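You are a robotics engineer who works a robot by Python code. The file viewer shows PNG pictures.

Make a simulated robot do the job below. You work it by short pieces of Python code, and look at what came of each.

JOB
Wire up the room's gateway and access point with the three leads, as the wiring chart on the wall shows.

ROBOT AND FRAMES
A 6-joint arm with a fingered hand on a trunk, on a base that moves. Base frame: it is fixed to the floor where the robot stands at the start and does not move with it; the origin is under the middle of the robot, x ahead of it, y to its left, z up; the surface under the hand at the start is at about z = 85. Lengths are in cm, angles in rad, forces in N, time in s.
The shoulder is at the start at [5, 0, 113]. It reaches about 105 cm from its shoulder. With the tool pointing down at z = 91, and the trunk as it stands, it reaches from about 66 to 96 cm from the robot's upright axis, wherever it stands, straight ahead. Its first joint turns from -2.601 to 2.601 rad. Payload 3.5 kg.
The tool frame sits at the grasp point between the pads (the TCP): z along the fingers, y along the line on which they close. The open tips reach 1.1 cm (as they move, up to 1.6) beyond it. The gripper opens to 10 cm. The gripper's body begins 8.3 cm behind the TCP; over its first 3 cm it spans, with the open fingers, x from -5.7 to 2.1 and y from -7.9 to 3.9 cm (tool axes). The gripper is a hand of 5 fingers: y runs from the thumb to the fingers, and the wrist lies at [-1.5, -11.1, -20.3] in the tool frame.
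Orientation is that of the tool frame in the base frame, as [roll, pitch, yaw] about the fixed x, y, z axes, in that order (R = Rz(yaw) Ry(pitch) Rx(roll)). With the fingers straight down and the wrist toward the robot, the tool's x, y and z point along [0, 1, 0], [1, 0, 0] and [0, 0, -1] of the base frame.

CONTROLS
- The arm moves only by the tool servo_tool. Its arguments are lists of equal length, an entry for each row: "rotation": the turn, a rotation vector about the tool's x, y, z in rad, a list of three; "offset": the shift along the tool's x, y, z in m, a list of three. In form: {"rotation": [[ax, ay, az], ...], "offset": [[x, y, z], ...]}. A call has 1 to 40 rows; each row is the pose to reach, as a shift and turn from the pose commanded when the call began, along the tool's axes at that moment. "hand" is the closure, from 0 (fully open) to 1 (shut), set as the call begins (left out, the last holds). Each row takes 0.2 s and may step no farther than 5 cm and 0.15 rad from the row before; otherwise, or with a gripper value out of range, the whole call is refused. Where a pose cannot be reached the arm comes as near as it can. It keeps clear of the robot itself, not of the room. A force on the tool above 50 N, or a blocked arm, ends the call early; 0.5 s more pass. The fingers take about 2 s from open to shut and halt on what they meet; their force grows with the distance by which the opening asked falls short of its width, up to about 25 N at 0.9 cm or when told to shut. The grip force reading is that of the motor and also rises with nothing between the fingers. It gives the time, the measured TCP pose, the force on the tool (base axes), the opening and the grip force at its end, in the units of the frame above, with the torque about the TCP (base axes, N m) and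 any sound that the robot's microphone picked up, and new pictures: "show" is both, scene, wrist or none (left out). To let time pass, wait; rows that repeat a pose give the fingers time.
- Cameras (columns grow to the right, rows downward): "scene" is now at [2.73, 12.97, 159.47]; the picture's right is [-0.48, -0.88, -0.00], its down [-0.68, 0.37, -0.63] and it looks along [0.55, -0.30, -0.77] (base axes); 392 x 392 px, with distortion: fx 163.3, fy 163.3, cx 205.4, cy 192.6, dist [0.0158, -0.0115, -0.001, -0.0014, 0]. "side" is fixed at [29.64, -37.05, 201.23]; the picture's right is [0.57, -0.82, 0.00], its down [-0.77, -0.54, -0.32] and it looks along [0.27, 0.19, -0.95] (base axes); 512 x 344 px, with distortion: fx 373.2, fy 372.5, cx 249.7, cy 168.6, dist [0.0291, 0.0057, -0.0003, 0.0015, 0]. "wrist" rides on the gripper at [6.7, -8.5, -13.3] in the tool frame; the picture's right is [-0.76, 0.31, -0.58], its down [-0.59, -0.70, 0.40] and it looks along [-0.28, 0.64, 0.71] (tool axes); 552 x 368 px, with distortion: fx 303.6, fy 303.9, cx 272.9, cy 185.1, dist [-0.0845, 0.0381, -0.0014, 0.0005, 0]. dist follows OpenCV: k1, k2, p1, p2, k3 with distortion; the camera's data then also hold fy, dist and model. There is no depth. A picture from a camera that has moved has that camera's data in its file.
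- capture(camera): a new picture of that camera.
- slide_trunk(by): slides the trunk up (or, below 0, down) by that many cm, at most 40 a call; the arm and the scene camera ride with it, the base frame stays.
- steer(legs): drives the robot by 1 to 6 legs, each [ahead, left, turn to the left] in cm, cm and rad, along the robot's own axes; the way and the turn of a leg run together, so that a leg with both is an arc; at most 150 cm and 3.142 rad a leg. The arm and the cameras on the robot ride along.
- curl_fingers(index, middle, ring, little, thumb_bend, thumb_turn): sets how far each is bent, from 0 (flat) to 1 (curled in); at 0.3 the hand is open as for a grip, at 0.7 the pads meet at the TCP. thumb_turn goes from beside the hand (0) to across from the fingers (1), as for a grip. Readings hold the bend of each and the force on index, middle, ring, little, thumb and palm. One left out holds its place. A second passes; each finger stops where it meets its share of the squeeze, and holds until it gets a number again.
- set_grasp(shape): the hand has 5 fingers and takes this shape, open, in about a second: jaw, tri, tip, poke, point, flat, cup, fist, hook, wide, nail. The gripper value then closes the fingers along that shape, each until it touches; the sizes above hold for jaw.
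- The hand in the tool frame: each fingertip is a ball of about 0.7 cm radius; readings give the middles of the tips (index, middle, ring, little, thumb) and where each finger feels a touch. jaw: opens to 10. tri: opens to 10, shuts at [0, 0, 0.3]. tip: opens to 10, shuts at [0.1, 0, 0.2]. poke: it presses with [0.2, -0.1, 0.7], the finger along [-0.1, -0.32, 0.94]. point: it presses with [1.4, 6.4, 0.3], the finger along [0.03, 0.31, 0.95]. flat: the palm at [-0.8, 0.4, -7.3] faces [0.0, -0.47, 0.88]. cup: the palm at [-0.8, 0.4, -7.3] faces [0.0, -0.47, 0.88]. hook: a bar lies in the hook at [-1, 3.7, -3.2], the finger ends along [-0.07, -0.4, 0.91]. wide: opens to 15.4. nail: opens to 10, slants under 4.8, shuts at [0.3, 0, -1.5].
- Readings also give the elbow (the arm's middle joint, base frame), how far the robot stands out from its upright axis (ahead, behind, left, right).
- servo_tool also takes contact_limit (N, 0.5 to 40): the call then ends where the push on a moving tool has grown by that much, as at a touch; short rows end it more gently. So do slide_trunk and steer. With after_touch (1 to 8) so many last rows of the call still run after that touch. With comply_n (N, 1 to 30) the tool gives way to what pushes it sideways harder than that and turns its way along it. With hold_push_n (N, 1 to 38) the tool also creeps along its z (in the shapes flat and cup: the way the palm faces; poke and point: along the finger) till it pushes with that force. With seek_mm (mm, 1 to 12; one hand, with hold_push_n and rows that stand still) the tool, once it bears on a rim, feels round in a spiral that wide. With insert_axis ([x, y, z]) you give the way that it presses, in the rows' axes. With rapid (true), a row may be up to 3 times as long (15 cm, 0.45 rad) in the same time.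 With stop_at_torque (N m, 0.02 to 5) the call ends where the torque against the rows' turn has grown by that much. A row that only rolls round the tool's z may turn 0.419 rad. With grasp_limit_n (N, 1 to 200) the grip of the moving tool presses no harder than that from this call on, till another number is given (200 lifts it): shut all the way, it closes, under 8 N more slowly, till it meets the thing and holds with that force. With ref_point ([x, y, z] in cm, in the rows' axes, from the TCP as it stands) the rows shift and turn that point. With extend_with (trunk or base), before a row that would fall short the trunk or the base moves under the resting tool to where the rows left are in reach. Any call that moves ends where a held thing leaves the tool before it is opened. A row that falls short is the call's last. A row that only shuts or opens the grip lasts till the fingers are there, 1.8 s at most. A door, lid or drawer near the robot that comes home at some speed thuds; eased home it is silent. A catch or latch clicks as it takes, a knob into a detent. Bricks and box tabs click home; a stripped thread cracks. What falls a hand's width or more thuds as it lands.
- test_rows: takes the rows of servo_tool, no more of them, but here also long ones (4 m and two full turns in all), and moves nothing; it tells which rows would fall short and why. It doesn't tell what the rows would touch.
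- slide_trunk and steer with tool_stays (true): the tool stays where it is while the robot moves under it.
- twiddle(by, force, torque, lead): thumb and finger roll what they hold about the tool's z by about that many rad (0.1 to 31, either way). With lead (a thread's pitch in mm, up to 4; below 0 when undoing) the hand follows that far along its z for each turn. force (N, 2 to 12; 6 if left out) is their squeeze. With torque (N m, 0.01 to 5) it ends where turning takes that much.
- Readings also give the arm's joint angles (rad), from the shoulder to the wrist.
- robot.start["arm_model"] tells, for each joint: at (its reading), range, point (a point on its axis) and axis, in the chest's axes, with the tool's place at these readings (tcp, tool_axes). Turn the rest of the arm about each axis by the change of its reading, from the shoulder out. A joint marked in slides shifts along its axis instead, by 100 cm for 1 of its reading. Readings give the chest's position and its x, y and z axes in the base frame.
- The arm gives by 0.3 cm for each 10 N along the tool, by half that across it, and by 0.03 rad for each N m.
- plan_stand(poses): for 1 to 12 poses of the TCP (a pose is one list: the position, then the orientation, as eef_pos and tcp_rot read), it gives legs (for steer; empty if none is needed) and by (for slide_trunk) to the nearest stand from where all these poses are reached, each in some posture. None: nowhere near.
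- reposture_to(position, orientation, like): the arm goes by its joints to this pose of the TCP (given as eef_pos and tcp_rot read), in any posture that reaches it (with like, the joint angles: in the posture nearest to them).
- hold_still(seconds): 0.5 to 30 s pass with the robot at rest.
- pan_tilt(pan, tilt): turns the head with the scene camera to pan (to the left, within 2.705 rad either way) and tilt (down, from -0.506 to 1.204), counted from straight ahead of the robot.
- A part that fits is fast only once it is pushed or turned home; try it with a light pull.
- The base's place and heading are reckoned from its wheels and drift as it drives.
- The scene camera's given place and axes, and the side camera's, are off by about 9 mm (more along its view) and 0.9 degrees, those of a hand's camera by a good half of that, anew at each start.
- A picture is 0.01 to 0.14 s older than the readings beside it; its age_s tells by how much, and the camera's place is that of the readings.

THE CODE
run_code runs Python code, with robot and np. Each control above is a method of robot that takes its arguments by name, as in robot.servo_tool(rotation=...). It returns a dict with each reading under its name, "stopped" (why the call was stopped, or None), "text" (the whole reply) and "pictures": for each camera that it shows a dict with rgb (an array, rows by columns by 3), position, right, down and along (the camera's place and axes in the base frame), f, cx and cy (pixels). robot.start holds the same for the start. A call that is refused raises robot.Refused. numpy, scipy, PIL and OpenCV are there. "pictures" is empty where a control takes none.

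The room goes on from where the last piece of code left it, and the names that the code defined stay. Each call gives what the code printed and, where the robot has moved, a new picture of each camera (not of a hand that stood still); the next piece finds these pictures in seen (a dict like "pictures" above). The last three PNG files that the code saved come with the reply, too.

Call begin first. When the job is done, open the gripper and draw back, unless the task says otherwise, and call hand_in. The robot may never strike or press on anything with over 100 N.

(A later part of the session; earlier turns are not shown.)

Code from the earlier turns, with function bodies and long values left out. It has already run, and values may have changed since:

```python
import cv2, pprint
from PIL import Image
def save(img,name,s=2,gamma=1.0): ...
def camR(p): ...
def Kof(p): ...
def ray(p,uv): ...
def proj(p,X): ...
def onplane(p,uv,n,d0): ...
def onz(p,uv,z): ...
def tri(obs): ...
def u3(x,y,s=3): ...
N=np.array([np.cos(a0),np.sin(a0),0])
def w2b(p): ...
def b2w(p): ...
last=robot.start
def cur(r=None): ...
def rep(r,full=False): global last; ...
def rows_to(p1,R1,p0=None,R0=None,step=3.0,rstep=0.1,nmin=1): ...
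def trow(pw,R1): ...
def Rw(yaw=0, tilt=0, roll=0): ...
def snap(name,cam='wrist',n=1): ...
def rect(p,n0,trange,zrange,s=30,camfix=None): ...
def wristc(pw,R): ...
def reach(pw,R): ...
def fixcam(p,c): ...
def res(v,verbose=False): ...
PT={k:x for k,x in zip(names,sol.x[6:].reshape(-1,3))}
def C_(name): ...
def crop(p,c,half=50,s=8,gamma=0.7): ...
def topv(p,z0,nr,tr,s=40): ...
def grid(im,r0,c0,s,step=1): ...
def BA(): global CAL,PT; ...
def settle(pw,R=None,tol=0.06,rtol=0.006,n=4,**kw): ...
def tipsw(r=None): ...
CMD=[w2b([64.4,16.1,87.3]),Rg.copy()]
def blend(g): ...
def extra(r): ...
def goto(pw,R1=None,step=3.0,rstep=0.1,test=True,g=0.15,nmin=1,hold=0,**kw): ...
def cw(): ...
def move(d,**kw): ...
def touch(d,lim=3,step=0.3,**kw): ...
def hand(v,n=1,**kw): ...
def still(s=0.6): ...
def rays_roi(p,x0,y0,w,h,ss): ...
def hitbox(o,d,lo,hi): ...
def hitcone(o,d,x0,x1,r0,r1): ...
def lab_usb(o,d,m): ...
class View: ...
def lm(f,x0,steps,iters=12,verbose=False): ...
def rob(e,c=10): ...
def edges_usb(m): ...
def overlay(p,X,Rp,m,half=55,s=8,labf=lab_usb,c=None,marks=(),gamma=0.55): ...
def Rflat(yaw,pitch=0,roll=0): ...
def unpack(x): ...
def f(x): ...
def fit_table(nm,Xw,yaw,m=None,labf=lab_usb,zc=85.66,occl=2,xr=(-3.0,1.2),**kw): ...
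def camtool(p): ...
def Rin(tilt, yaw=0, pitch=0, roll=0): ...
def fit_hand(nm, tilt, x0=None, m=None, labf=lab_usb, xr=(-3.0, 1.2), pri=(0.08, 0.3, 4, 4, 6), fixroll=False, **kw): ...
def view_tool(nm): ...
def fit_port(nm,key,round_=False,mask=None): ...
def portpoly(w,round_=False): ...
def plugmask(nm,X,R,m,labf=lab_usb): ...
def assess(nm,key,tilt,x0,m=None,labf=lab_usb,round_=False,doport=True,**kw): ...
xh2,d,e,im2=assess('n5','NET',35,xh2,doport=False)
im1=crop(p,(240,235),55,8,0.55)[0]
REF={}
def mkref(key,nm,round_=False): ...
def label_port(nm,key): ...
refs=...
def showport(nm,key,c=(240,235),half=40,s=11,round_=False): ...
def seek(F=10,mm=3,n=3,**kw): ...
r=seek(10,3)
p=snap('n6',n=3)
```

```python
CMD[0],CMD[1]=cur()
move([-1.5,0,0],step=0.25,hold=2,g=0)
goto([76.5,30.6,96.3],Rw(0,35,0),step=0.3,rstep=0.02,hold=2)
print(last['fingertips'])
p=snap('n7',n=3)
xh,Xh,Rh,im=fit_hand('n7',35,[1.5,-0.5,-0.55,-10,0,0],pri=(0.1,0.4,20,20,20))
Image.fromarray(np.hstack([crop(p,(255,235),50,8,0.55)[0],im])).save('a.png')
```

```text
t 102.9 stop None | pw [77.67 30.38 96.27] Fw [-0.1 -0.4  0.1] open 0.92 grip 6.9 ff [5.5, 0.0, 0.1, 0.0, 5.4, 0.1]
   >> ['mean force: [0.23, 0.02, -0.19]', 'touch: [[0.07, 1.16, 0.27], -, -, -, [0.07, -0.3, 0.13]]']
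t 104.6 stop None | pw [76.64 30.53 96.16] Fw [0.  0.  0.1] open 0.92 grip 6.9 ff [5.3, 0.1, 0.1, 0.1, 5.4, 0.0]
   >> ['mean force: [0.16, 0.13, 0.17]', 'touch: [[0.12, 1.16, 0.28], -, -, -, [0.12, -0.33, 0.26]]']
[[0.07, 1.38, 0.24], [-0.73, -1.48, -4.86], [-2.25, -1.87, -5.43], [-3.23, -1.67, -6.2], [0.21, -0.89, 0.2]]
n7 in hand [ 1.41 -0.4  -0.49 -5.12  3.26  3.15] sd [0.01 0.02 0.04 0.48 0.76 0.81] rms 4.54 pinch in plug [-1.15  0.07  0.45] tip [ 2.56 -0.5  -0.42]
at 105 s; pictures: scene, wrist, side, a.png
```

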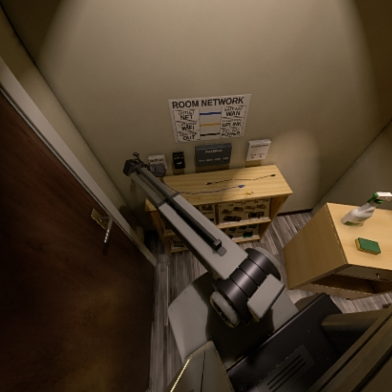

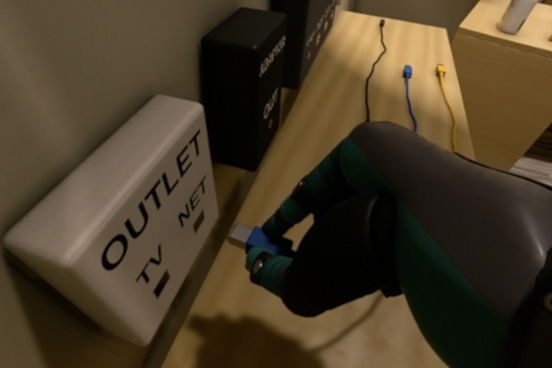

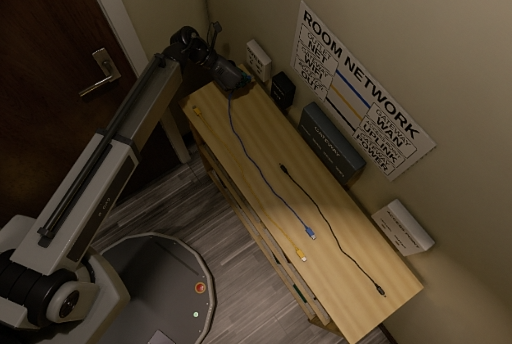

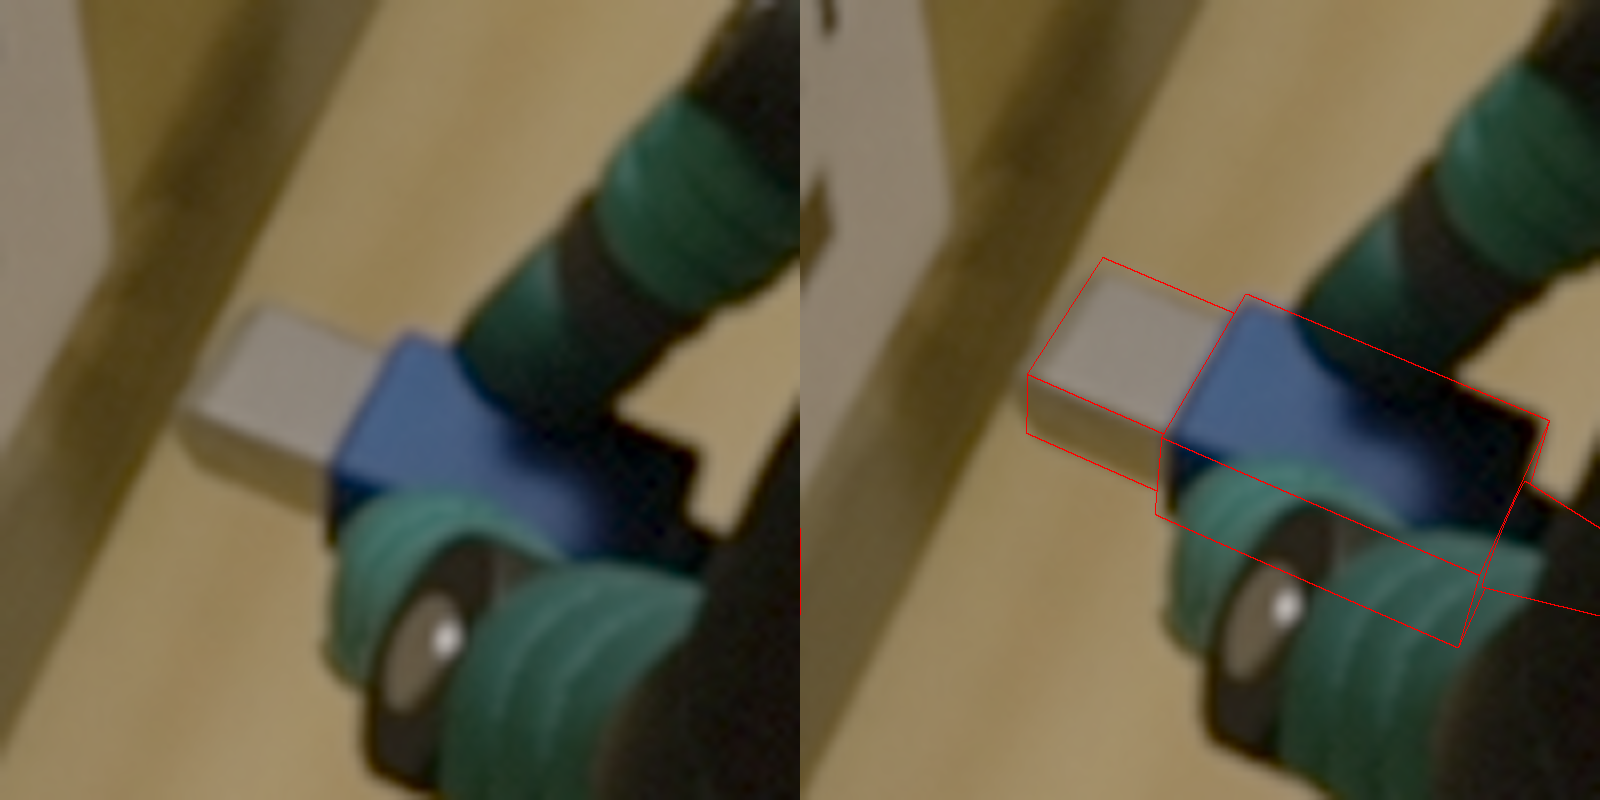

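```python
goto([72,28,91],Rw(15,35,0),step=0.6,rstep=0.03)
goto([70,26,87.6],Rw(30,35,0),step=0.6,rstep=0.03)
r=touch([0,0,-1.6],2.5,0.1)
r=still(0.5)
p=snap('p1',n=2); im1=crop(p,(265,240),60,7,0.55)[0]
hand(0.75,3)
p=snap('p2',n=2); im2=crop(p,(265,240),60,7,0.55)[0]
Image.fromarray(np.hstack([im1,im2])).save('a.png')
```

```text
t 107.7 stop None | pw [72.23 27.88 91.03] Fw [ 0.9 -0.3 -0.9] open 0.92 grip 6.8 ff [5.6, 0.1, 0.0, 0.1, 5.6, 0.0]
   >> ['touch: [[0.07, 1.24, 0.32], -, -, -, [0.16, -0.32, 0.23]]']
t 110.0 stop None | pw [70.11 25.83 87.59] Fw [ 0.1  0.7 -0.4] open 0.92 grip 6.6 ff [5.5, 0.1, 0.0, 0.0, 5.5, 0.1]
   >> ['touch: [[0.1, 1.28, 0.26], -, -, -, [0.1, -0.22, 0.23]]']
t 113.9 stop stopped in row 16: the force on the tool changed by as much as was asked; the commanded pose now lies on the row's line, as far along as the tool got | pw [70.14 25.89 86.37] Fw [-1.2  0.3  1.3] open 0.86 grip 8.7 ff [8.0, 0.1, 0.0, 0.1, 8.4, 0.0]
   >> ['touch: [[0.14, 1.27, 0.31], -, -, -, [0.17, -0.19, 0.16]]']
t 114.4 stop None | pw [70.14 25.89 86.37] Fw [0.7 0.4 1.9] open 0.8 grip 7.0 ff [6.7, 0.0, 0.0, 0.0, 6.9, 0.0]
   >> ['mean force: [-0.22, 0.42, 1.61]', 'touch: [[0.09, 1.33, 0.32], -, -, -, [0.07, -0.17, 0.29]]']
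t 116.2 stop None | pw [70.17 25.88 86.26] Fw [-0.  -1.1  0.1] open 2.44 grip 0.0 ff [0.0, 0.0, 0.0, 0.0, 0.1, 0.0]
   >> ['mean force: [-0.09, 0.0, 0.46]']
at 116 s; pictures: scene, wrist, side, a.png
```

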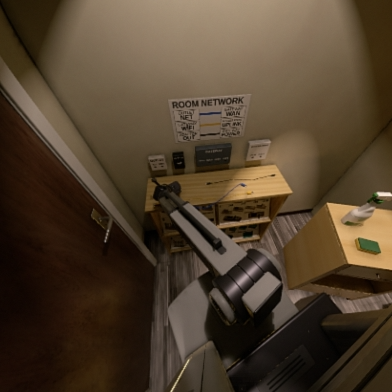

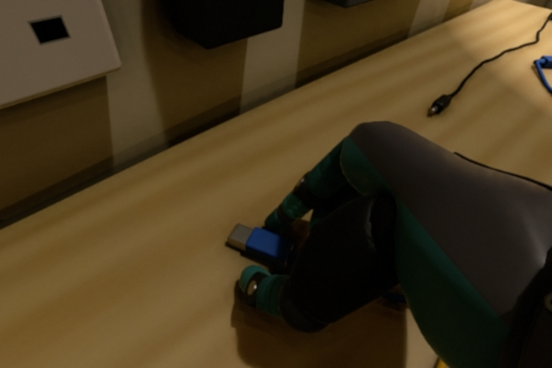

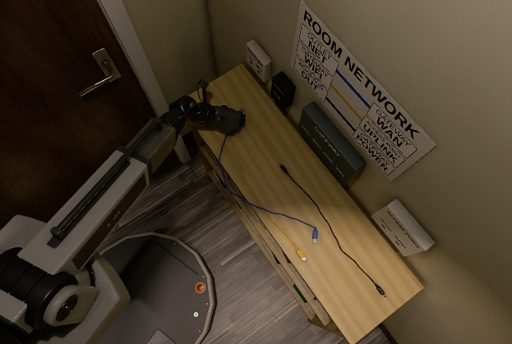

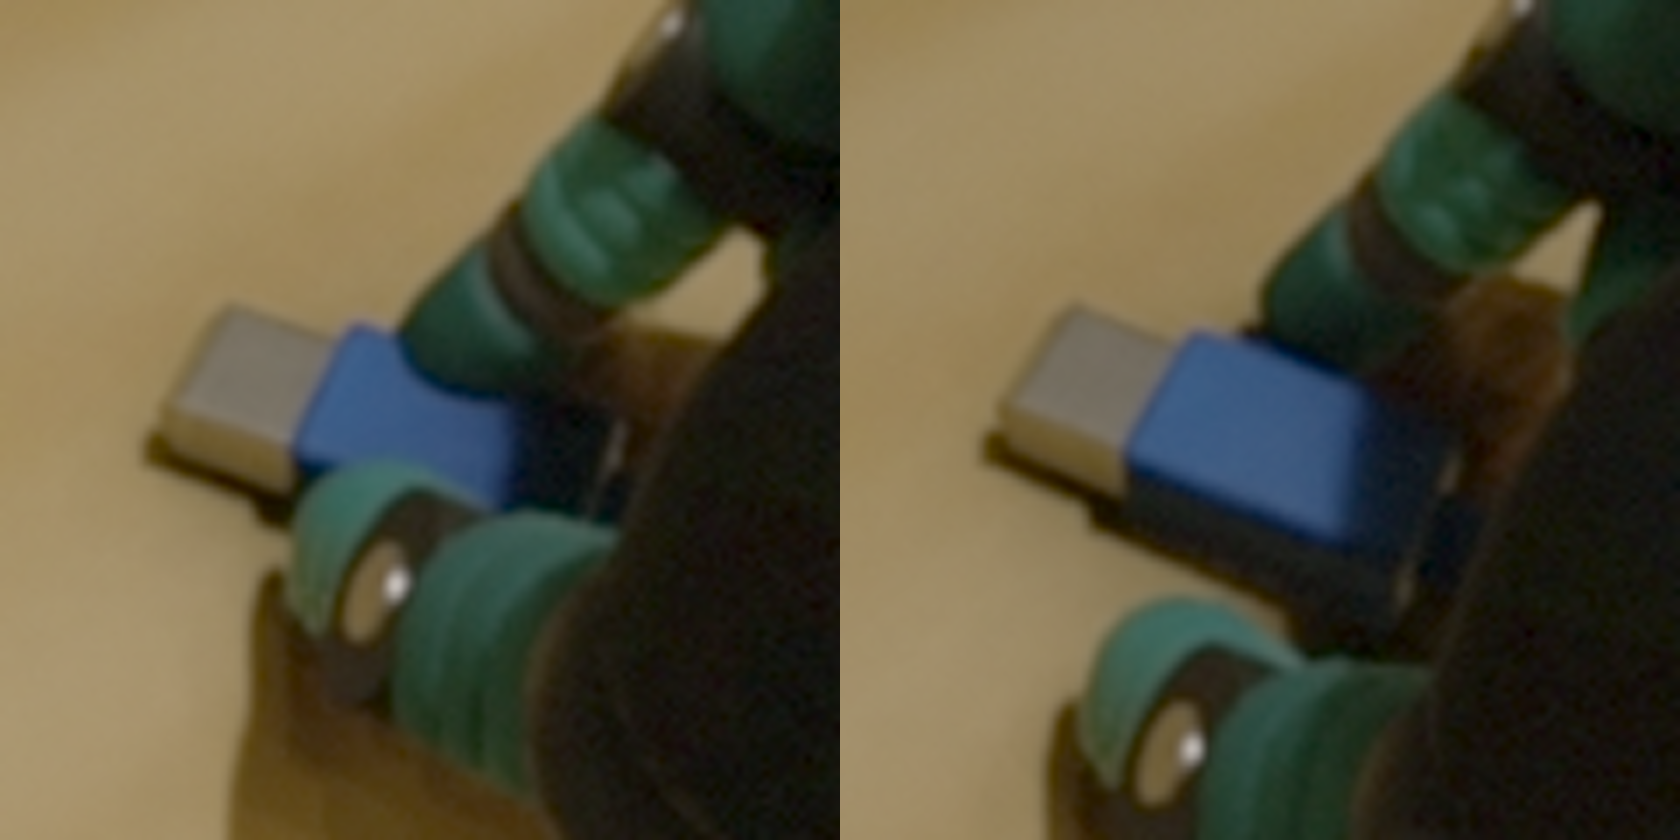

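```python
move([0,0,3],step=0.6)
p=snap('p3',n=2)
Xw,yw,im=fit_table('p3',[71.3,26.2],25)
goto([72,30,100],Rw(40,20,0))
def sideview(nm='sv',s=14,z=85.4):
    ps=snap(nm,'side',n=3); return grid(topv(ps,z,(88,45),(46,-56),s),88,46,s,5)
Image.fromarray(sideview()).save('a.png'); Image.fromarray(im).save('b.png')
```

```text
t 117.8 stop None | pw [70.07 26.11 89.27] Fw [-0.1  0.3  0.2] open 2.44 grip 0.0 ff [0.1, 0.0, 0.0, 0.1, 0.0, 0.0]
p3 plug [71.635 26.243 85.66 ] yaw 26.4 rms 4.32
t 119.0 stop None | pw [ 71.91  29.8  100.08] Fw [ 0.7  0.1 -0.8] open 2.44 grip 0.1 ff [0.1, 0.0, 0.1, 0.0, 0.0, 0.1]
at 119 s; pictures: scene, wrist, side, a.png, b.png
```

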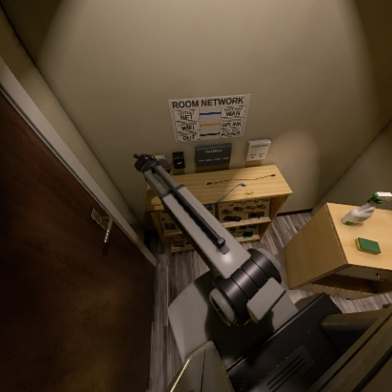

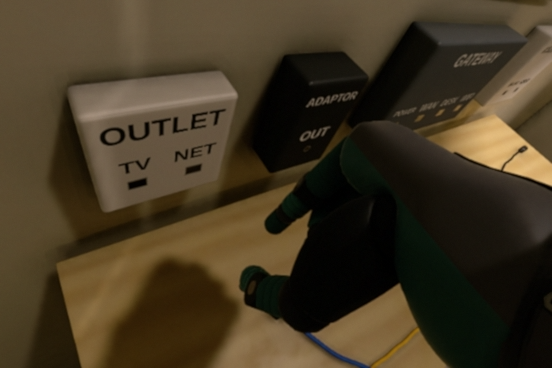

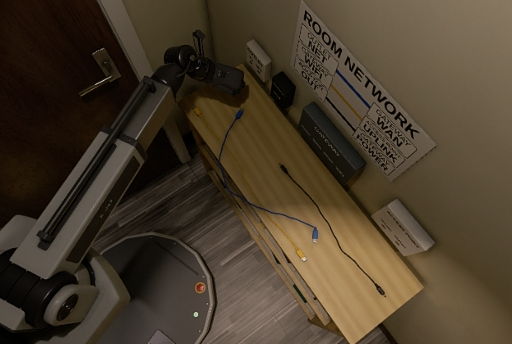

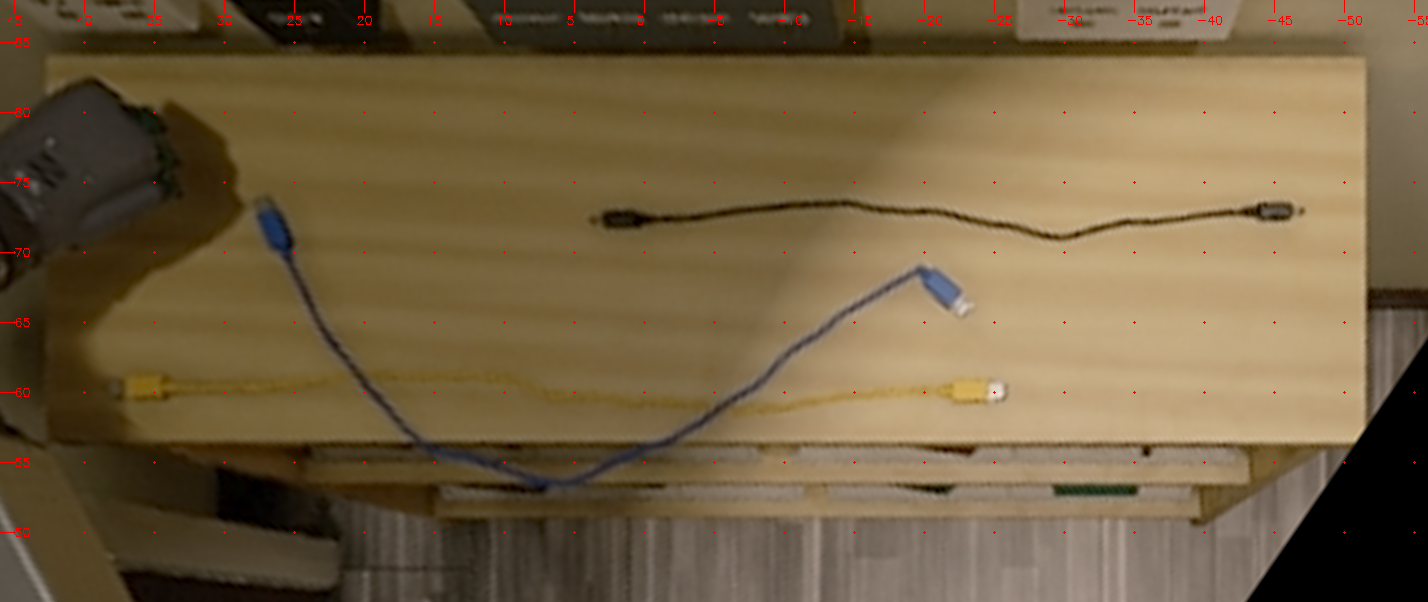

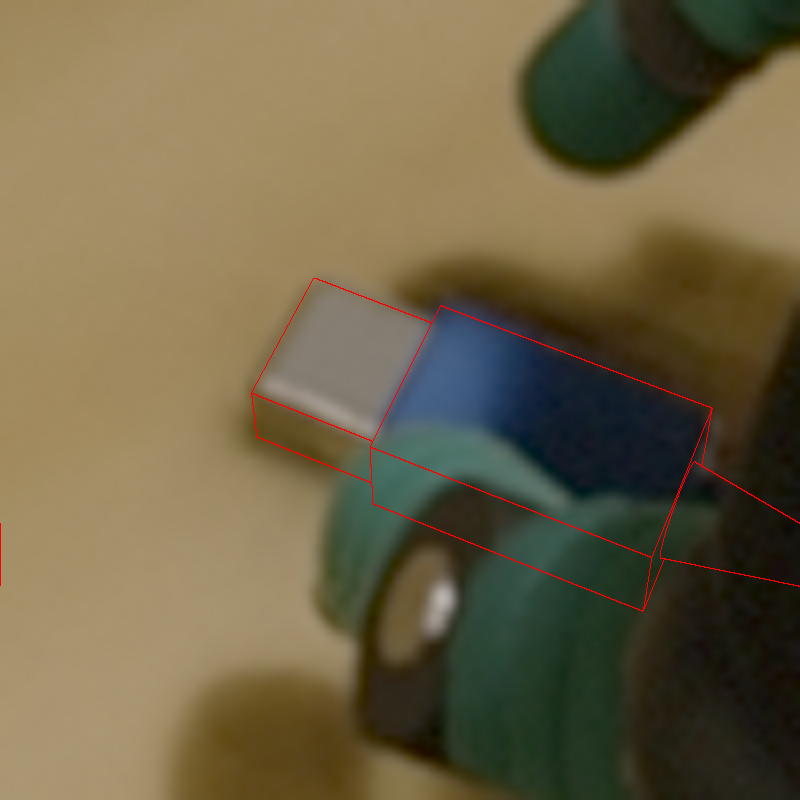

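```python
goto([74,14,93],Rw(60,15,0))
rep(robot.set_grasp(shape='nail'))
hand(0.78,3)
for tilt in (15,30):
    goto([74,14,87],Rw(60,tilt,0),step=1.5)
    r=touch([0,0,-3.0],2.5,0.1)
    r=still(0.5); print(tilt,r['fingertips'],'\n',tipsw())
    move([0,0,2],step=1)
p=snap('tmp2',n=1)
```

```text
t 120.7 stop None | pw [73.94 13.75 92.92] Fw [-0.1  0.5  1.3] open 2.44 grip 0.0 ff [0.0, 0.0, 0.0, 0.0, 0.0, 0.0]
t 121.6 stop None | pw [73.95 13.77 92.93] Fw [ 0.1 -0.1  0. ] open 9.89 grip 0.1 ff [0.0, 0.0, 0.0, 0.0, 0.0, 0.0]
t 124.1 stop None | pw [73.95 13.77 92.92] Fw [-0.2  0.5  0.2] open 2.2 grip 0.2 ff [0.0, 0.0, 0.1, 0.0, 0.0, 0.0]
   >> ['mean force: [-0.01, -0.08, 0.02]']
t 125.2 stop None | pw [73.95 13.97 86.72] Fw [0.6 0.5 0. ] open 2.2 grip 0.1 ff [0.1, 0.0, 0.1, 0.0, 0.0, 0.0]
t 131.1 stop stopped in row 27: the force on the tool changed by as much as was asked; the commanded pose now lies on the row's line, as far along as the tool got | pw [74.07 13.95 84.46] Fw [-0.5 -0.2 -0.1] open 2.21 grip 0.0 ff [0.4, 0.0, 0.1, 0.1, 0.0, 0.0]
   >> ['touch: [[-0.23, 1.72, -0.7], -, -, -, -]']
t 131.6 stop None | pw [74.07 13.95 84.46] Fw [ 0.4  0.5 -0.8] open 2.21 grip 0.0 ff [0.4, 0.0, 0.0, 0.1, 0.1, 0.0]
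   >> ['mean force: [0.05, 0.02, 0.69]', 'touch: [[-0.24, 1.7, -0.68], -, -, -, -]']
15 [[0.26, 1.87, -1.43], [-0.82, -1.08, -3.18], [-2.4, -1.71, -4.1], [-3.44, -1.65, -4.85], [0.17, -1.9, -1.5]] 
 [[75.629 12.907 85.913]
 [72.308 14.694 85.947]]
t 132.4 stop None | pw [73.86 14.02 86.34] Fw [ 0.8  0.3 -0.5] open 2.21 grip 0.2 ff [0.1, 0.0, 0.0, 0.0, 0.0, 0.1]
t 133.5 stop None | pw [73.99 14.08 86.95] Fw [ 0.1 -0.3  0.3] open 2.21 grip 0.1 ff [0.0, 0.0, 0.1, 0.1, 0.0, 0.0]
t 139.2 stop stopped in row 26: the force on the tool changed by as much as was asked; the commanded pose now lies on the row's line, as far along as the tool got | pw [73.97 13.91 84.45] Fw [-0.2 -0.2  0.1] open 2.22 grip 0.0 ff [0.4, 0.0, 0.0, 0.1, 0.0, 0.0]
   >> ['touch: [[-0.19, 1.67, -0.7], -, -, -, -]']
t 139.7 stop None | pw [73.98 13.91 84.45] Fw [ 1.  -0.2  0.5] open 2.22 grip 0.1 ff [0.3, 0.0, 0.0, 0.0, 0.0, 0.1]
   >> ['mean force: [0.07, -0.31, 0.43]', 'touch: [[-0.2, 1.7, -0.7], -, -, -, -]']
30 [[0.26, 1.87, -1.43], [-0.82, -1.08, -3.18], [-2.4, -1.71, -4.1], [-3.44, -1.65, -4.85], [0.17, -1.9, -1.5]] 
 [[75.355 12.553 85.819]
 [72.037 14.347 85.837]]
t 140.5 stop None | pw [73.82 14.03 86.61] Fw [0.8 0.3 0. ] open 2.23 grip 0.0 ff [0.1, 0.1, 0.0, 0.0, 0.0, 0.0]
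at 141 s; pictures: scene, wrist, side
```

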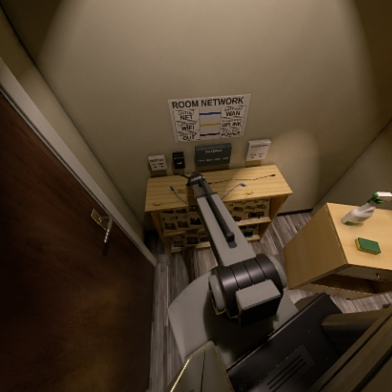

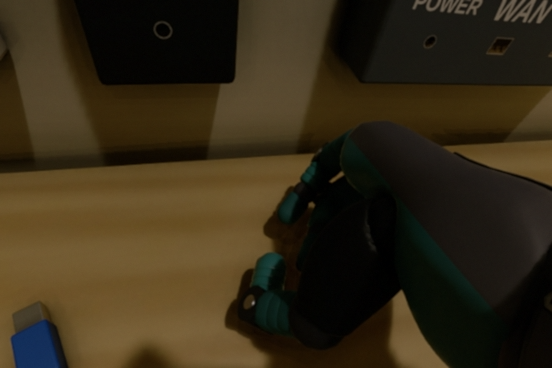

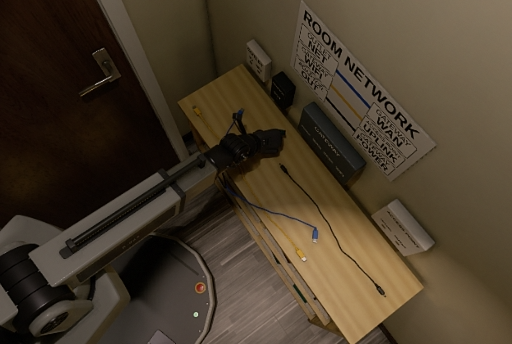

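```python
for tilt in (40,50):
    goto([75,15,86.3],Rw(60,tilt,0),step=1.5)
    r=touch([0,0,-2.4],2.5,0.1)
    r=still(0.5); print(tilt,r['fingertips'],'\n',tipsw())
    move([0,0,2.5],step=1)
    if tipsw(r)[0,2]>86.0: break
```

```text
t 141.4 stop None | pw [75.01 15.03 86.25] Fw [-1.1 -0.1 -0.7] open 2.23 grip 0.0 ff [0.0, 0.1, 0.0, 0.0, 0.1, 0.0]
t 145.0 stop stopped in row 16: the force on the tool changed by as much as was asked; the commanded pose now lies on the row's line, as far along as the tool got | pw [75.06 14.94 85.21] Fw [0.6 0.3 1.6] open 2.23 grip 0.1 ff [0.0, 0.0, 0.0, 1.4, 0.0, 0.0]
   >> ['touch: [-, -, -, [-5.06, 1.45, -3.98], -]']
t 145.5 stop None | pw [75.07 14.93 85.21] Fw [-0.1  1.2  1. ] open 2.23 grip 0.2 ff [0.0, 0.0, 0.0, 1.3, 0.0, 0.1]
   >> ['mean force: [-0.28, 0.21, 0.81]', 'touch: [-, -, -, [-5.04, 1.56, -3.98], -]']
40 [[0.26, 1.87, -1.43], [-0.82, -1.08, -3.18], [-2.45, -1.67, -3.96], [-3.27, -1.62, -4.91], [0.17, -1.9, -1.5]] 
 [[76.326 13.373 86.469]
 [73.009 15.169 86.475]]
t 146.5 stop None | pw [75.09 15.05 87.73] Fw [ 0.8  0.4 -0.6] open 2.23 grip 0.0 ff [0.1, 0.0, 0.0, 0.1, 0.0, 0.1]
at 146 s; pictures: scene, wrist, side
```

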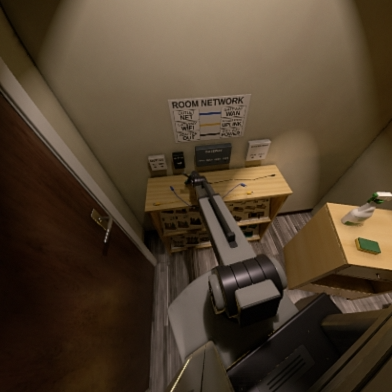

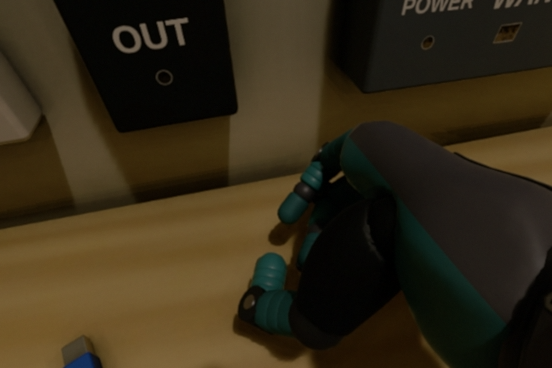

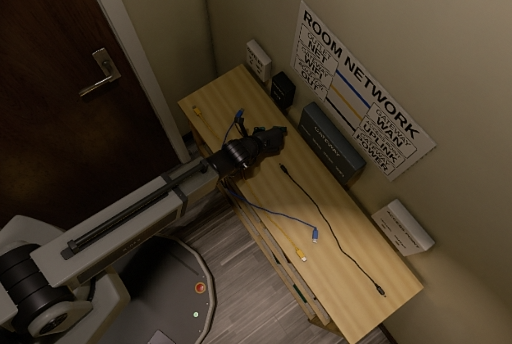

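```python
PINCH={'nail':np.array([0.25,-0.02,-1.5]),'tip':np.array([0.05,0,0.28])}
TABLE=85.08
def grasp_pose(Xw,yaw,tilt,back,h,shape):
    R=Rw(yaw,tilt,0); y=np.radians(yaw); P=np.array([Xw[0]-back*np.cos(y),Xw[1]-back*np.sin(y),TABLE+h])
    return P-b2w(R@PINCH[shape]),R
hand(0.72,2)
pw,R=grasp_pose(Xw,yw,30,1.5,4.5,'nail'); goto(pw,R,step=1.5)
pw,R=grasp_pose(Xw,yw,30,1.5,2.0,'nail'); goto(pw,R,step=0.8,hold=1)
p=snap('h1',n=2)
Xw2,yw2,im=fit_table('h1',Xw,yw); print(tipsw(),b2w(view_tool('h1')[0]),cw())
Image.fromarray(im).save('a.png')
```

```text
t 147.2 stop None | pw [75.1  15.05 87.73] Fw [-0.   0.1  0.3] open 2.81 grip 0.2 ff [0.0, 0.0, 0.1, 0.0, 0.1, 0.0]
   >> ['mean force: [0.34, -0.04, 0.11]']
t 149.3 stop None | pw [70.66 25.82 88.24] Fw [-0.3 -0.5  0.7] open 2.82 grip 0.1 ff [0.0, 0.0, 0.0, 0.0, 0.1, 0.0]
t 150.7 stop None | pw [70.75 25.83 85.62] Fw [-0.8  0.9  0.7] open 2.82 grip 0.0 ff [0.0, 0.0, 0.0, 0.1, 0.0, 0.1]
h1 plug [71.608 26.258 85.66 ] yaw 26.7 rms 4.17
[[71.265 23.642 87.039]
 [69.258 27.447 86.989]] [70.791 25.861 85.676] [70.775 25.799 85.651]
at 151 s; pictures: scene, wrist, side, a.png
```

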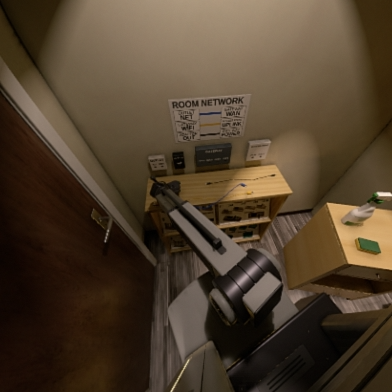

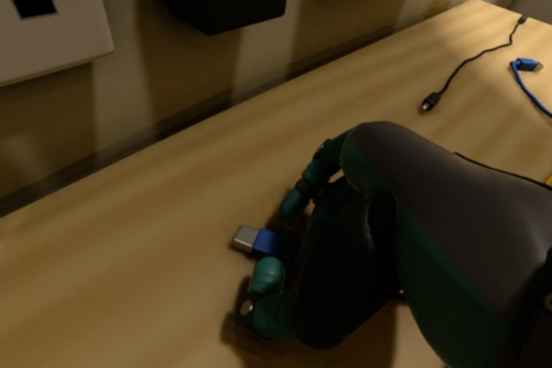

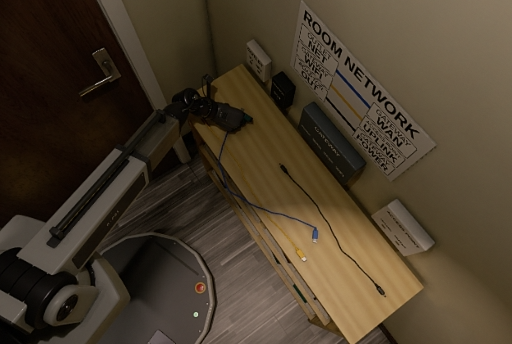

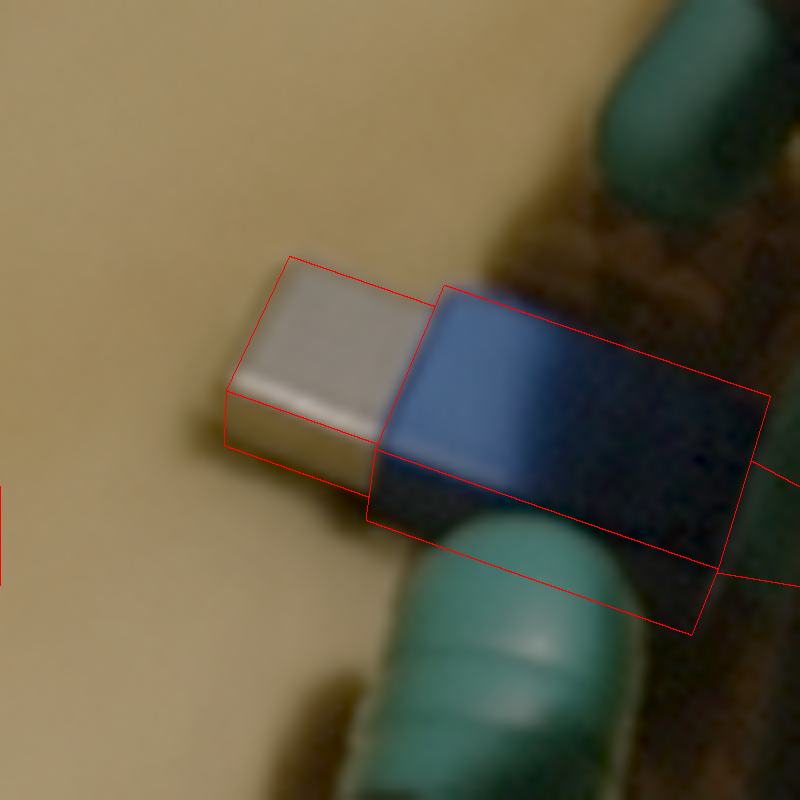

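```python
hand(0.77,2)
c0=cw().copy()
r=touch([0,0,-1.5],2.5,0.1); r=still(0.5); print(tipsw())
p=snap('h2',n=2); Image.fromarray(crop(p,(275,240),60,7,0.5)[0]).save('a.png')
```

```text
t 151.5 stop None | pw [70.74 25.83 85.62] Fw [0.  0.2 0.3] open 2.29 grip 0.1 ff [0.1, 0.0, 0.1, 0.0, 0.0, 0.0]
   >> ['mean force: [0.08, -0.04, -0.11]']
t 154.7 stop stopped in row 13: the force on the tool changed by as much as was asked; the commanded pose now lies on the row's line, as far along as the tool got | pw [70.75 25.96 84.54] Fw [ 0.2 -0.9  0.9] open 2.3 grip 0.0 ff [0.6, 0.0, 0.0, 0.0, 0.0, 0.0]
   >> ['touch: [[-0.18, 1.69, -0.75], -, -, -, -]']
t 155.2 stop None | pw [70.75 25.96 84.54] Fw [-0.2  0.7  0.8] open 2.3 grip 0.1 ff [0.6, 0.0, 0.1, 0.0, 0.0, 0.0]
   >> ['mean force: [-0.45, -0.16, 0.26]', 'touch: [[-0.19, 1.71, -0.69], -, -, -, -]']
[[71.193 24.115 85.863]
 [69.427 27.346 85.938]]
at 155 s; pictures: scene, wrist, side, a.png
```

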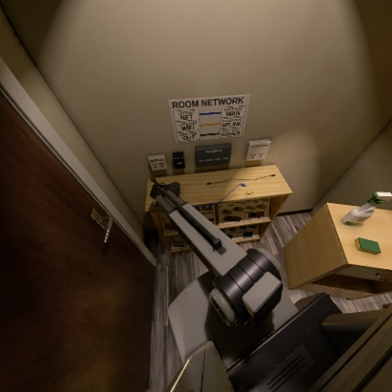

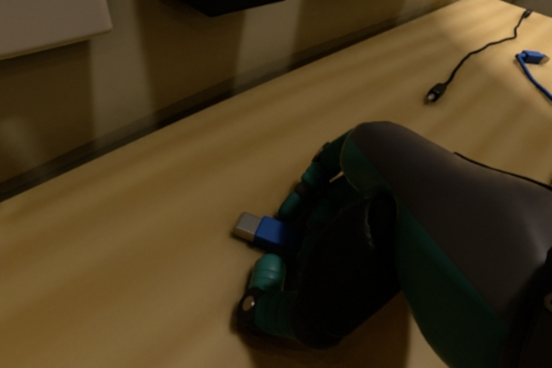

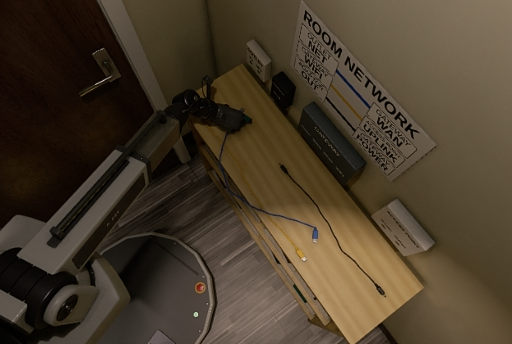

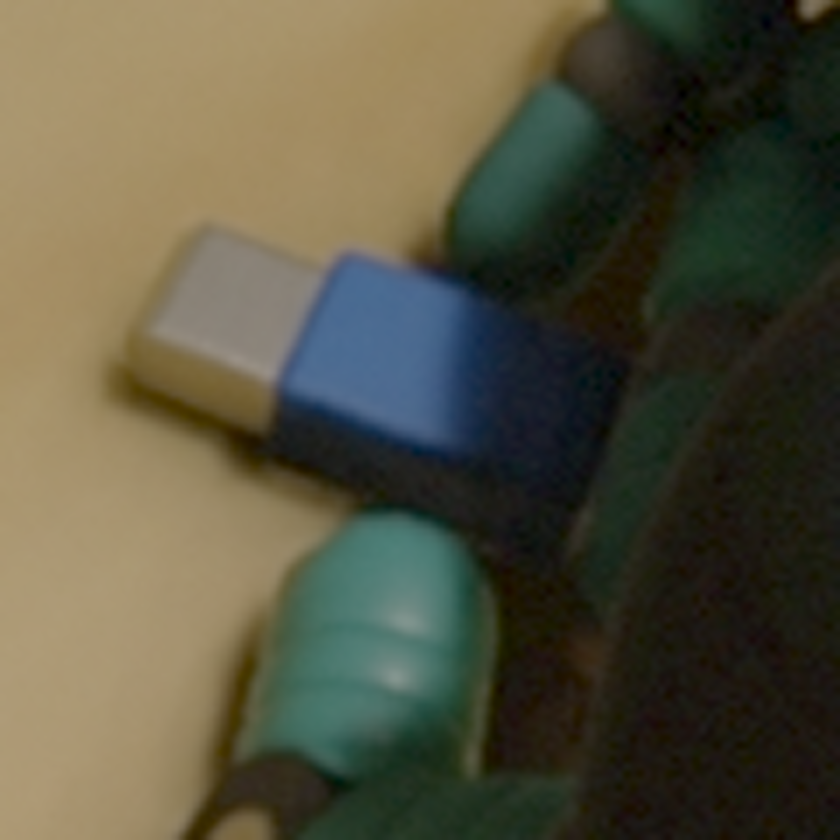

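```python
move([0,-0.1,-0.08],g=0)
r=hand(1.0,6,grasp_limit_n=8); print(r['fingertips'],tipsw())
p=snap('h3',n=2); im1=crop(p,(275,240),60,7,0.5)[0]
move([0,0,1.5],step=0.4,hold=2)
r=hand(1.0,6,grasp_limit_n=200); print(r['fingertips'],tipsw())
p=snap('h4',n=2); 
xh,Xh,Rh,im2=fit_hand('h4',30,[1.0,0,1.15,0,0,0])
Image.fromarray(np.hstack([im1[:800],im2])).save('a.png')
```

```text
t 155.6 stop None | pw [70.67 25.92 84.53] Fw [-0.6  0.3  2.4] open 2.3 grip 0.1 ff [2.2, 0.1, 0.1, 0.1, 0.1, 0.0]
   >> ['touch: [[-0.13, 1.7, -0.81], -, -, -, -]']
t 157.4 stop None | pw [70.66 25.92 84.49] Fw [-0.5 -0.2  0.4] open 0.92 grip 3.4 ff [5.8, 0.0, 0.1, 0.0, 6.0, 0.1]
   >> ['mean force: [-0.04, -0.06, 1.01]', 'touch: [[0.5, 0.62, -1.49], -, -, -, [0.18, -0.8, -1.39]]']
[[0.33, 1.21, -1.52], [-0.88, -1.51, -4.2], [-2.3, -1.87, -4.94], [-3.22, -1.75, -5.67], [0.42, -1.39, -1.45]] [[70.769 24.62  85.967]
 [69.713 26.998 85.958]]
t 158.7 stop None | pw [70.83 25.75 85.89] Fw [-0.9  0.4  0.1] open 0.92 grip 3.4 ff [5.4, 0.0, 0.1, 0.1, 5.4, 0.0]
   >> ['mean force: [0.1, 0.38, -0.04]', 'touch: [[0.44, 0.66, -1.48], -, -, -, [0.24, -0.81, -1.4]]']
t 160.1 stop stopped in row 5: the held thing left the tool; the commanded pose is now the measured one | pw [70.83 25.76 85.9 ] Fw [ 0.2  0.1 -0.9] open 0.04 grip 16.0 ff [0.0, 0.0, 0.1, 0.1, 0.1, 0.1]
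   >> ['mean force: [-0.22, -0.12, -0.2]']
[[0.5, 0.29, -1.8], [-0.84, -1.56, -4.9], [-2.28, -1.88, -5.47], [-3.28, -1.66, -6.3], [0.24, -0.6, -1.69]] [[70.54  25.286 87.707]
 [69.992 26.008 87.483]]
h4 in hand [ 0.99  0.66  1.78 15.88 10.8  17.11] sd [0.02 0.03 0.04 0.84 0.91 1.47] rms 4.63 pinch in plug [-1.61  0.    0.23] tip [2.08 0.97 2.  ]
at 160 s; pictures: scene, wrist, side, a.png
```

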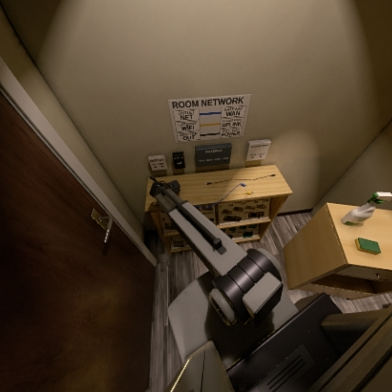

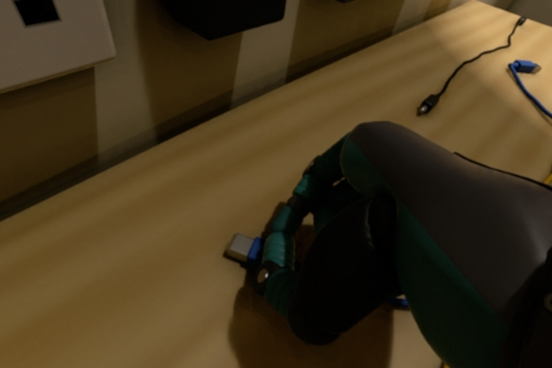

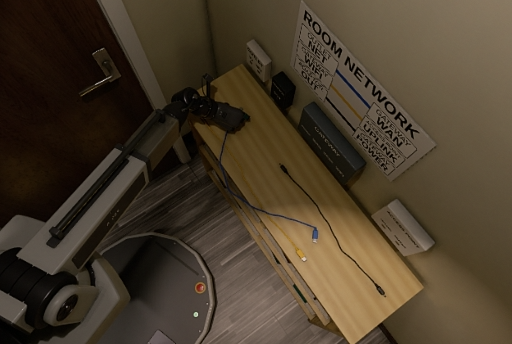

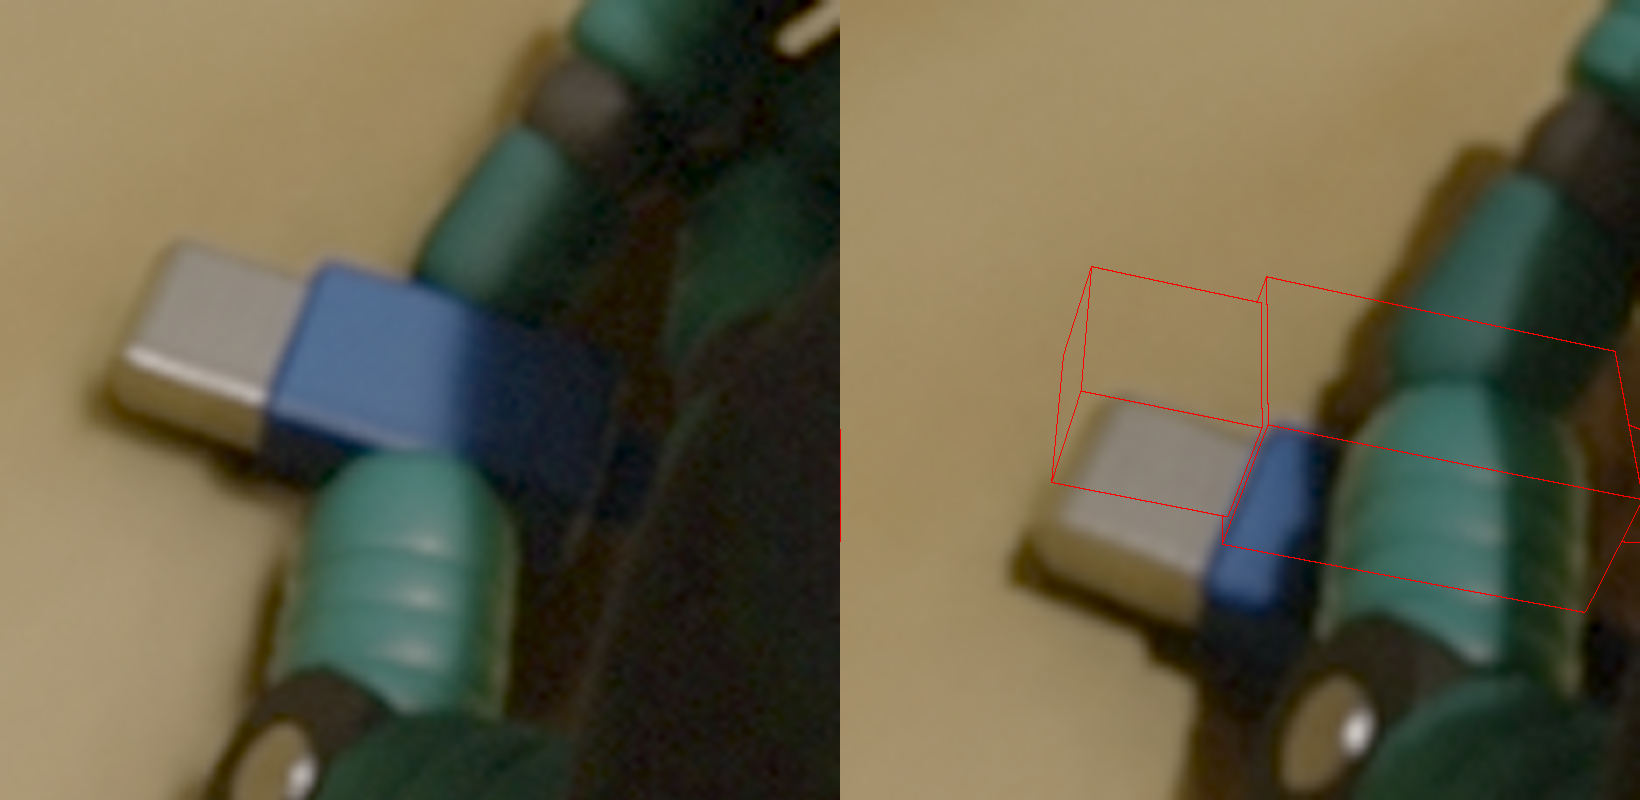

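```python
move([0,0,3],step=1)
rep(robot.set_grasp(shape='tip'))
hand(0.72,3,grasp_limit_n=10)
pw,R=grasp_pose(Xw,yw,44,2.5,4.0,'tip'); goto(pw+[0,0.5,0],R,step=1.5,hold=1)
p=snap('h5',n=2)
Xw,yw,im=fit_table('h5',Xw,yw)
Image.fromarray(im).save('a.png')
```

```text
t 161.1 stop None | pw [70.74 25.79 89.05] Fw [-0.3 -0.9  0.6] open 0.04 grip 25.0 ff [0.1, 0.0, 0.0, 0.0, 0.0, 0.0]
t 162.0 stop None | pw [70.74 25.81 89.  ] Fw [-0.5  0.2 -0.2] open 9.64 grip 0.0 ff [0.0, 0.0, 0.1, 0.0, 0.0, 0.1]
t 164.4 stop None | pw [70.74 25.81 89.01] Fw [ 0.2 -0.7 -0.1] open 2.86 grip 0.0 ff [0.1, 0.0, 0.0, 0.0, 0.0, 0.1]
   >> ['mean force: [-0.3, 0.22, -0.13]']
t 165.6 stop None | pw [69.13 25.46 89.22] Fw [-0.9  0.3 -0.7] open 2.87 grip 0.0 ff [0.0, 0.1, 0.0, 0.0, 0.0, 0.1]
h5 plug [71.401 26.754 85.66 ] yaw 27.5 rms 4.41
at 166 s; pictures: scene, wrist, side, a.png
```

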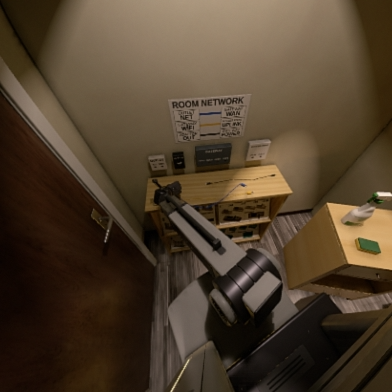

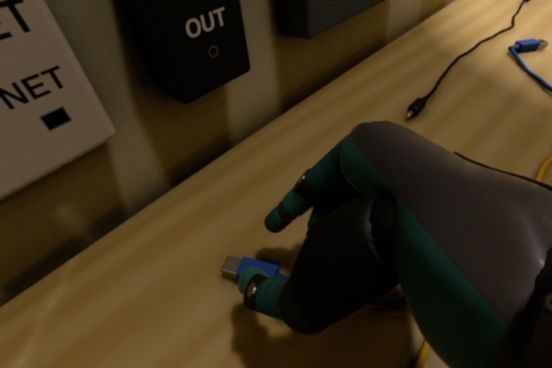

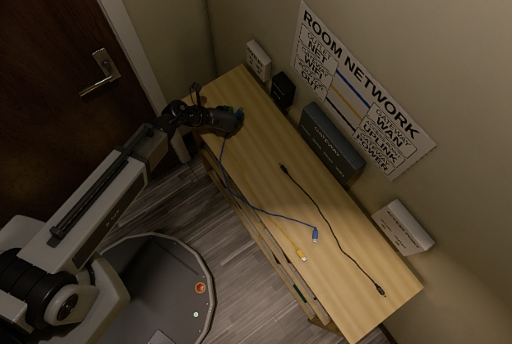

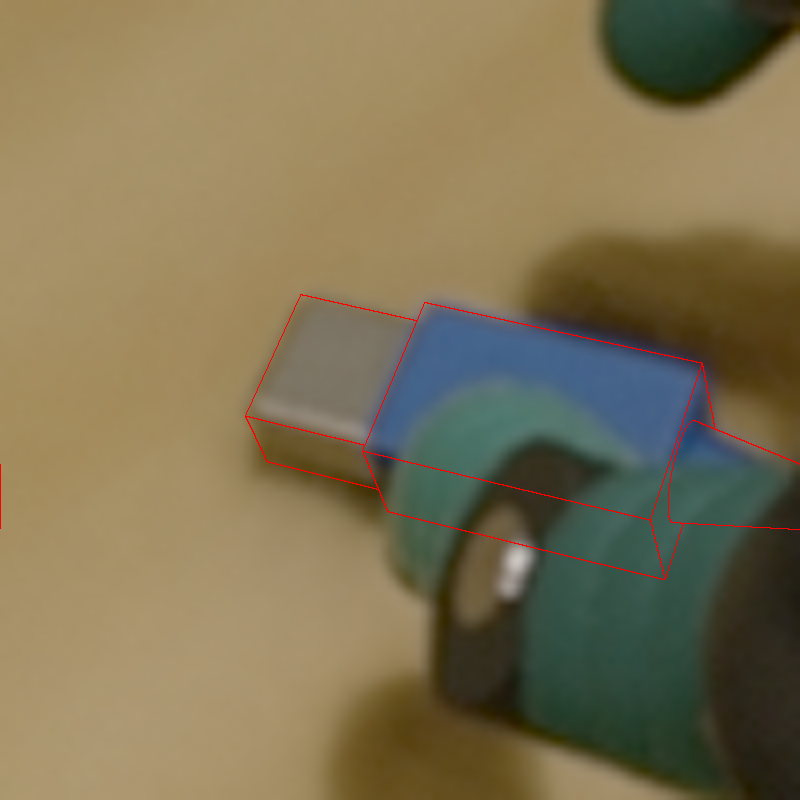

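```python
def descend_close(Xw,yw,tilt,back,shape='tip',limit=10,pre=0.78,press=0.1,nm='gr'):
    pw,R=grasp_pose(Xw,yw,tilt,back,2.0,shape); goto(pw,R,step=0.8,hold=1)
    hand(pre,2)
    pw,R=grasp_pose(Xw,yw,tilt,back,0.45,shape)
    r=goto(pw,R,step=0.1,contact_limit=2.5)
    z=cw()[2]; goto([pw[0],pw[1],z-press],R,g=0,hold=2); print(tipsw())
    p=snap(nm+'a',n=2); im1=crop(p,(265,240),55,7,0.55)[0]
    r=hand(1.0,6,grasp_limit_n=limit); print(r['fingertips'],tipsw())
    p=snap(nm+'b',n=2); im2=crop(p,(265,240),55,7,0.55)[0]
    return np.hstack([im1,im2])
TILT=44
im=descend_close(Xw,yw,TILT,1.6)
Image.fromarray(im).save('a.png')
move([0,0,1.5],step=0.4,hold=2)
p=snap('h6',n=2)
xh,Xh,Rh,im2=fit_hand('h6',TILT,[1.8,0,-0.5,0,0,0]); Image.fromarray(im2).save('b.png')
```

```text
t 166.6 stop None | pw [69.69 26.04 87.2 ] Fw [-0.5  0.8 -0.3] open 2.87 grip 0.1 ff [0.0, 0.0, 0.0, 0.0, 0.0, 0.1]
t 167.9 stop None | pw [69.68 26.03 87.23] Fw [ 0.1  0.  -0.2] open 2.47 grip 0.2 ff [0.0, 0.0, 0.0, 0.0, 0.1, 0.1]
   >> ['mean force: [-0.08, -0.14, 0.15]']
t 171.2 stop stopped in row 14: the force on the tool changed by as much as was asked; the commanded pose now lies on the row's line, as far along as the tool got | pw [69.74 25.96 86.16] Fw [-0.1  0.2  2.8] open 2.41 grip 0.1 ff [0.1, 0.1, 0.0, 0.1, 2.9, 0.0]
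   >> ['touch: [-, -, -, -, [-0.52, -1.93, 1.15]]']
t 171.9 stop None | pw [69.6  25.83 86.16] Fw [-1.3  0.1  6.3] open 2.53 grip 0.1 ff [0.0, 0.0, 0.0, 0.0, 5.6, 0.0]
   >> ['mean force: [-1.43, 0.91, 5.47]', 'touch: [-, -, -, -, [-0.48, -2.02, 1.2]]']
[[70.614 24.352 85.867]
 [69.016 27.601 85.957]]
t 174.4 stop None | pw [69.81 25.68 85.93] Fw [-0.2 -0.6  2.4] open 1.11 grip 7.1 ff [4.5, 0.0, 0.0, 0.0, 7.1, 0.1]
   >> ['mean force: [-0.37, 0.81, 2.99]', 'touch: [[0.07, 0.8, 0.36], -, -, -, [0.0, -0.9, 0.59]]']
[[0.02, 1.28, 0.29], [-0.82, -1.59, -4.65], [-2.29, -1.97, -5.34], [-3.24, -1.66, -6.23], [0.17, -1.27, 0.36]] [[70.585 24.633 85.746]
 [69.563 26.974 85.779]]
t 175.8 stop None | pw [69.79 25.86 87.51] Fw [ 0.4  0.7 -0.7] open 1.12 grip 4.7 ff [3.7, 0.0, 0.0, 0.0, 3.6, 0.0]
   >> ['mean force: [0.05, 0.34, -0.41]', 'touch: [[0.09, 0.86, 0.27], -, -, -, [0.1, -0.73, 0.31]]']
h6 in hand [ 1.8   0.04 -0.47  1.46 -0.46 -1.86] sd [0.01 0.02 0.03 0.35 0.49 0.59] rms 3.7 pinch in plug [-1.56  0.03  0.3 ] tip [ 2.96  0.07 -0.47]
at 176 s; pictures: scene, wrist, side, a.png, b.png
```

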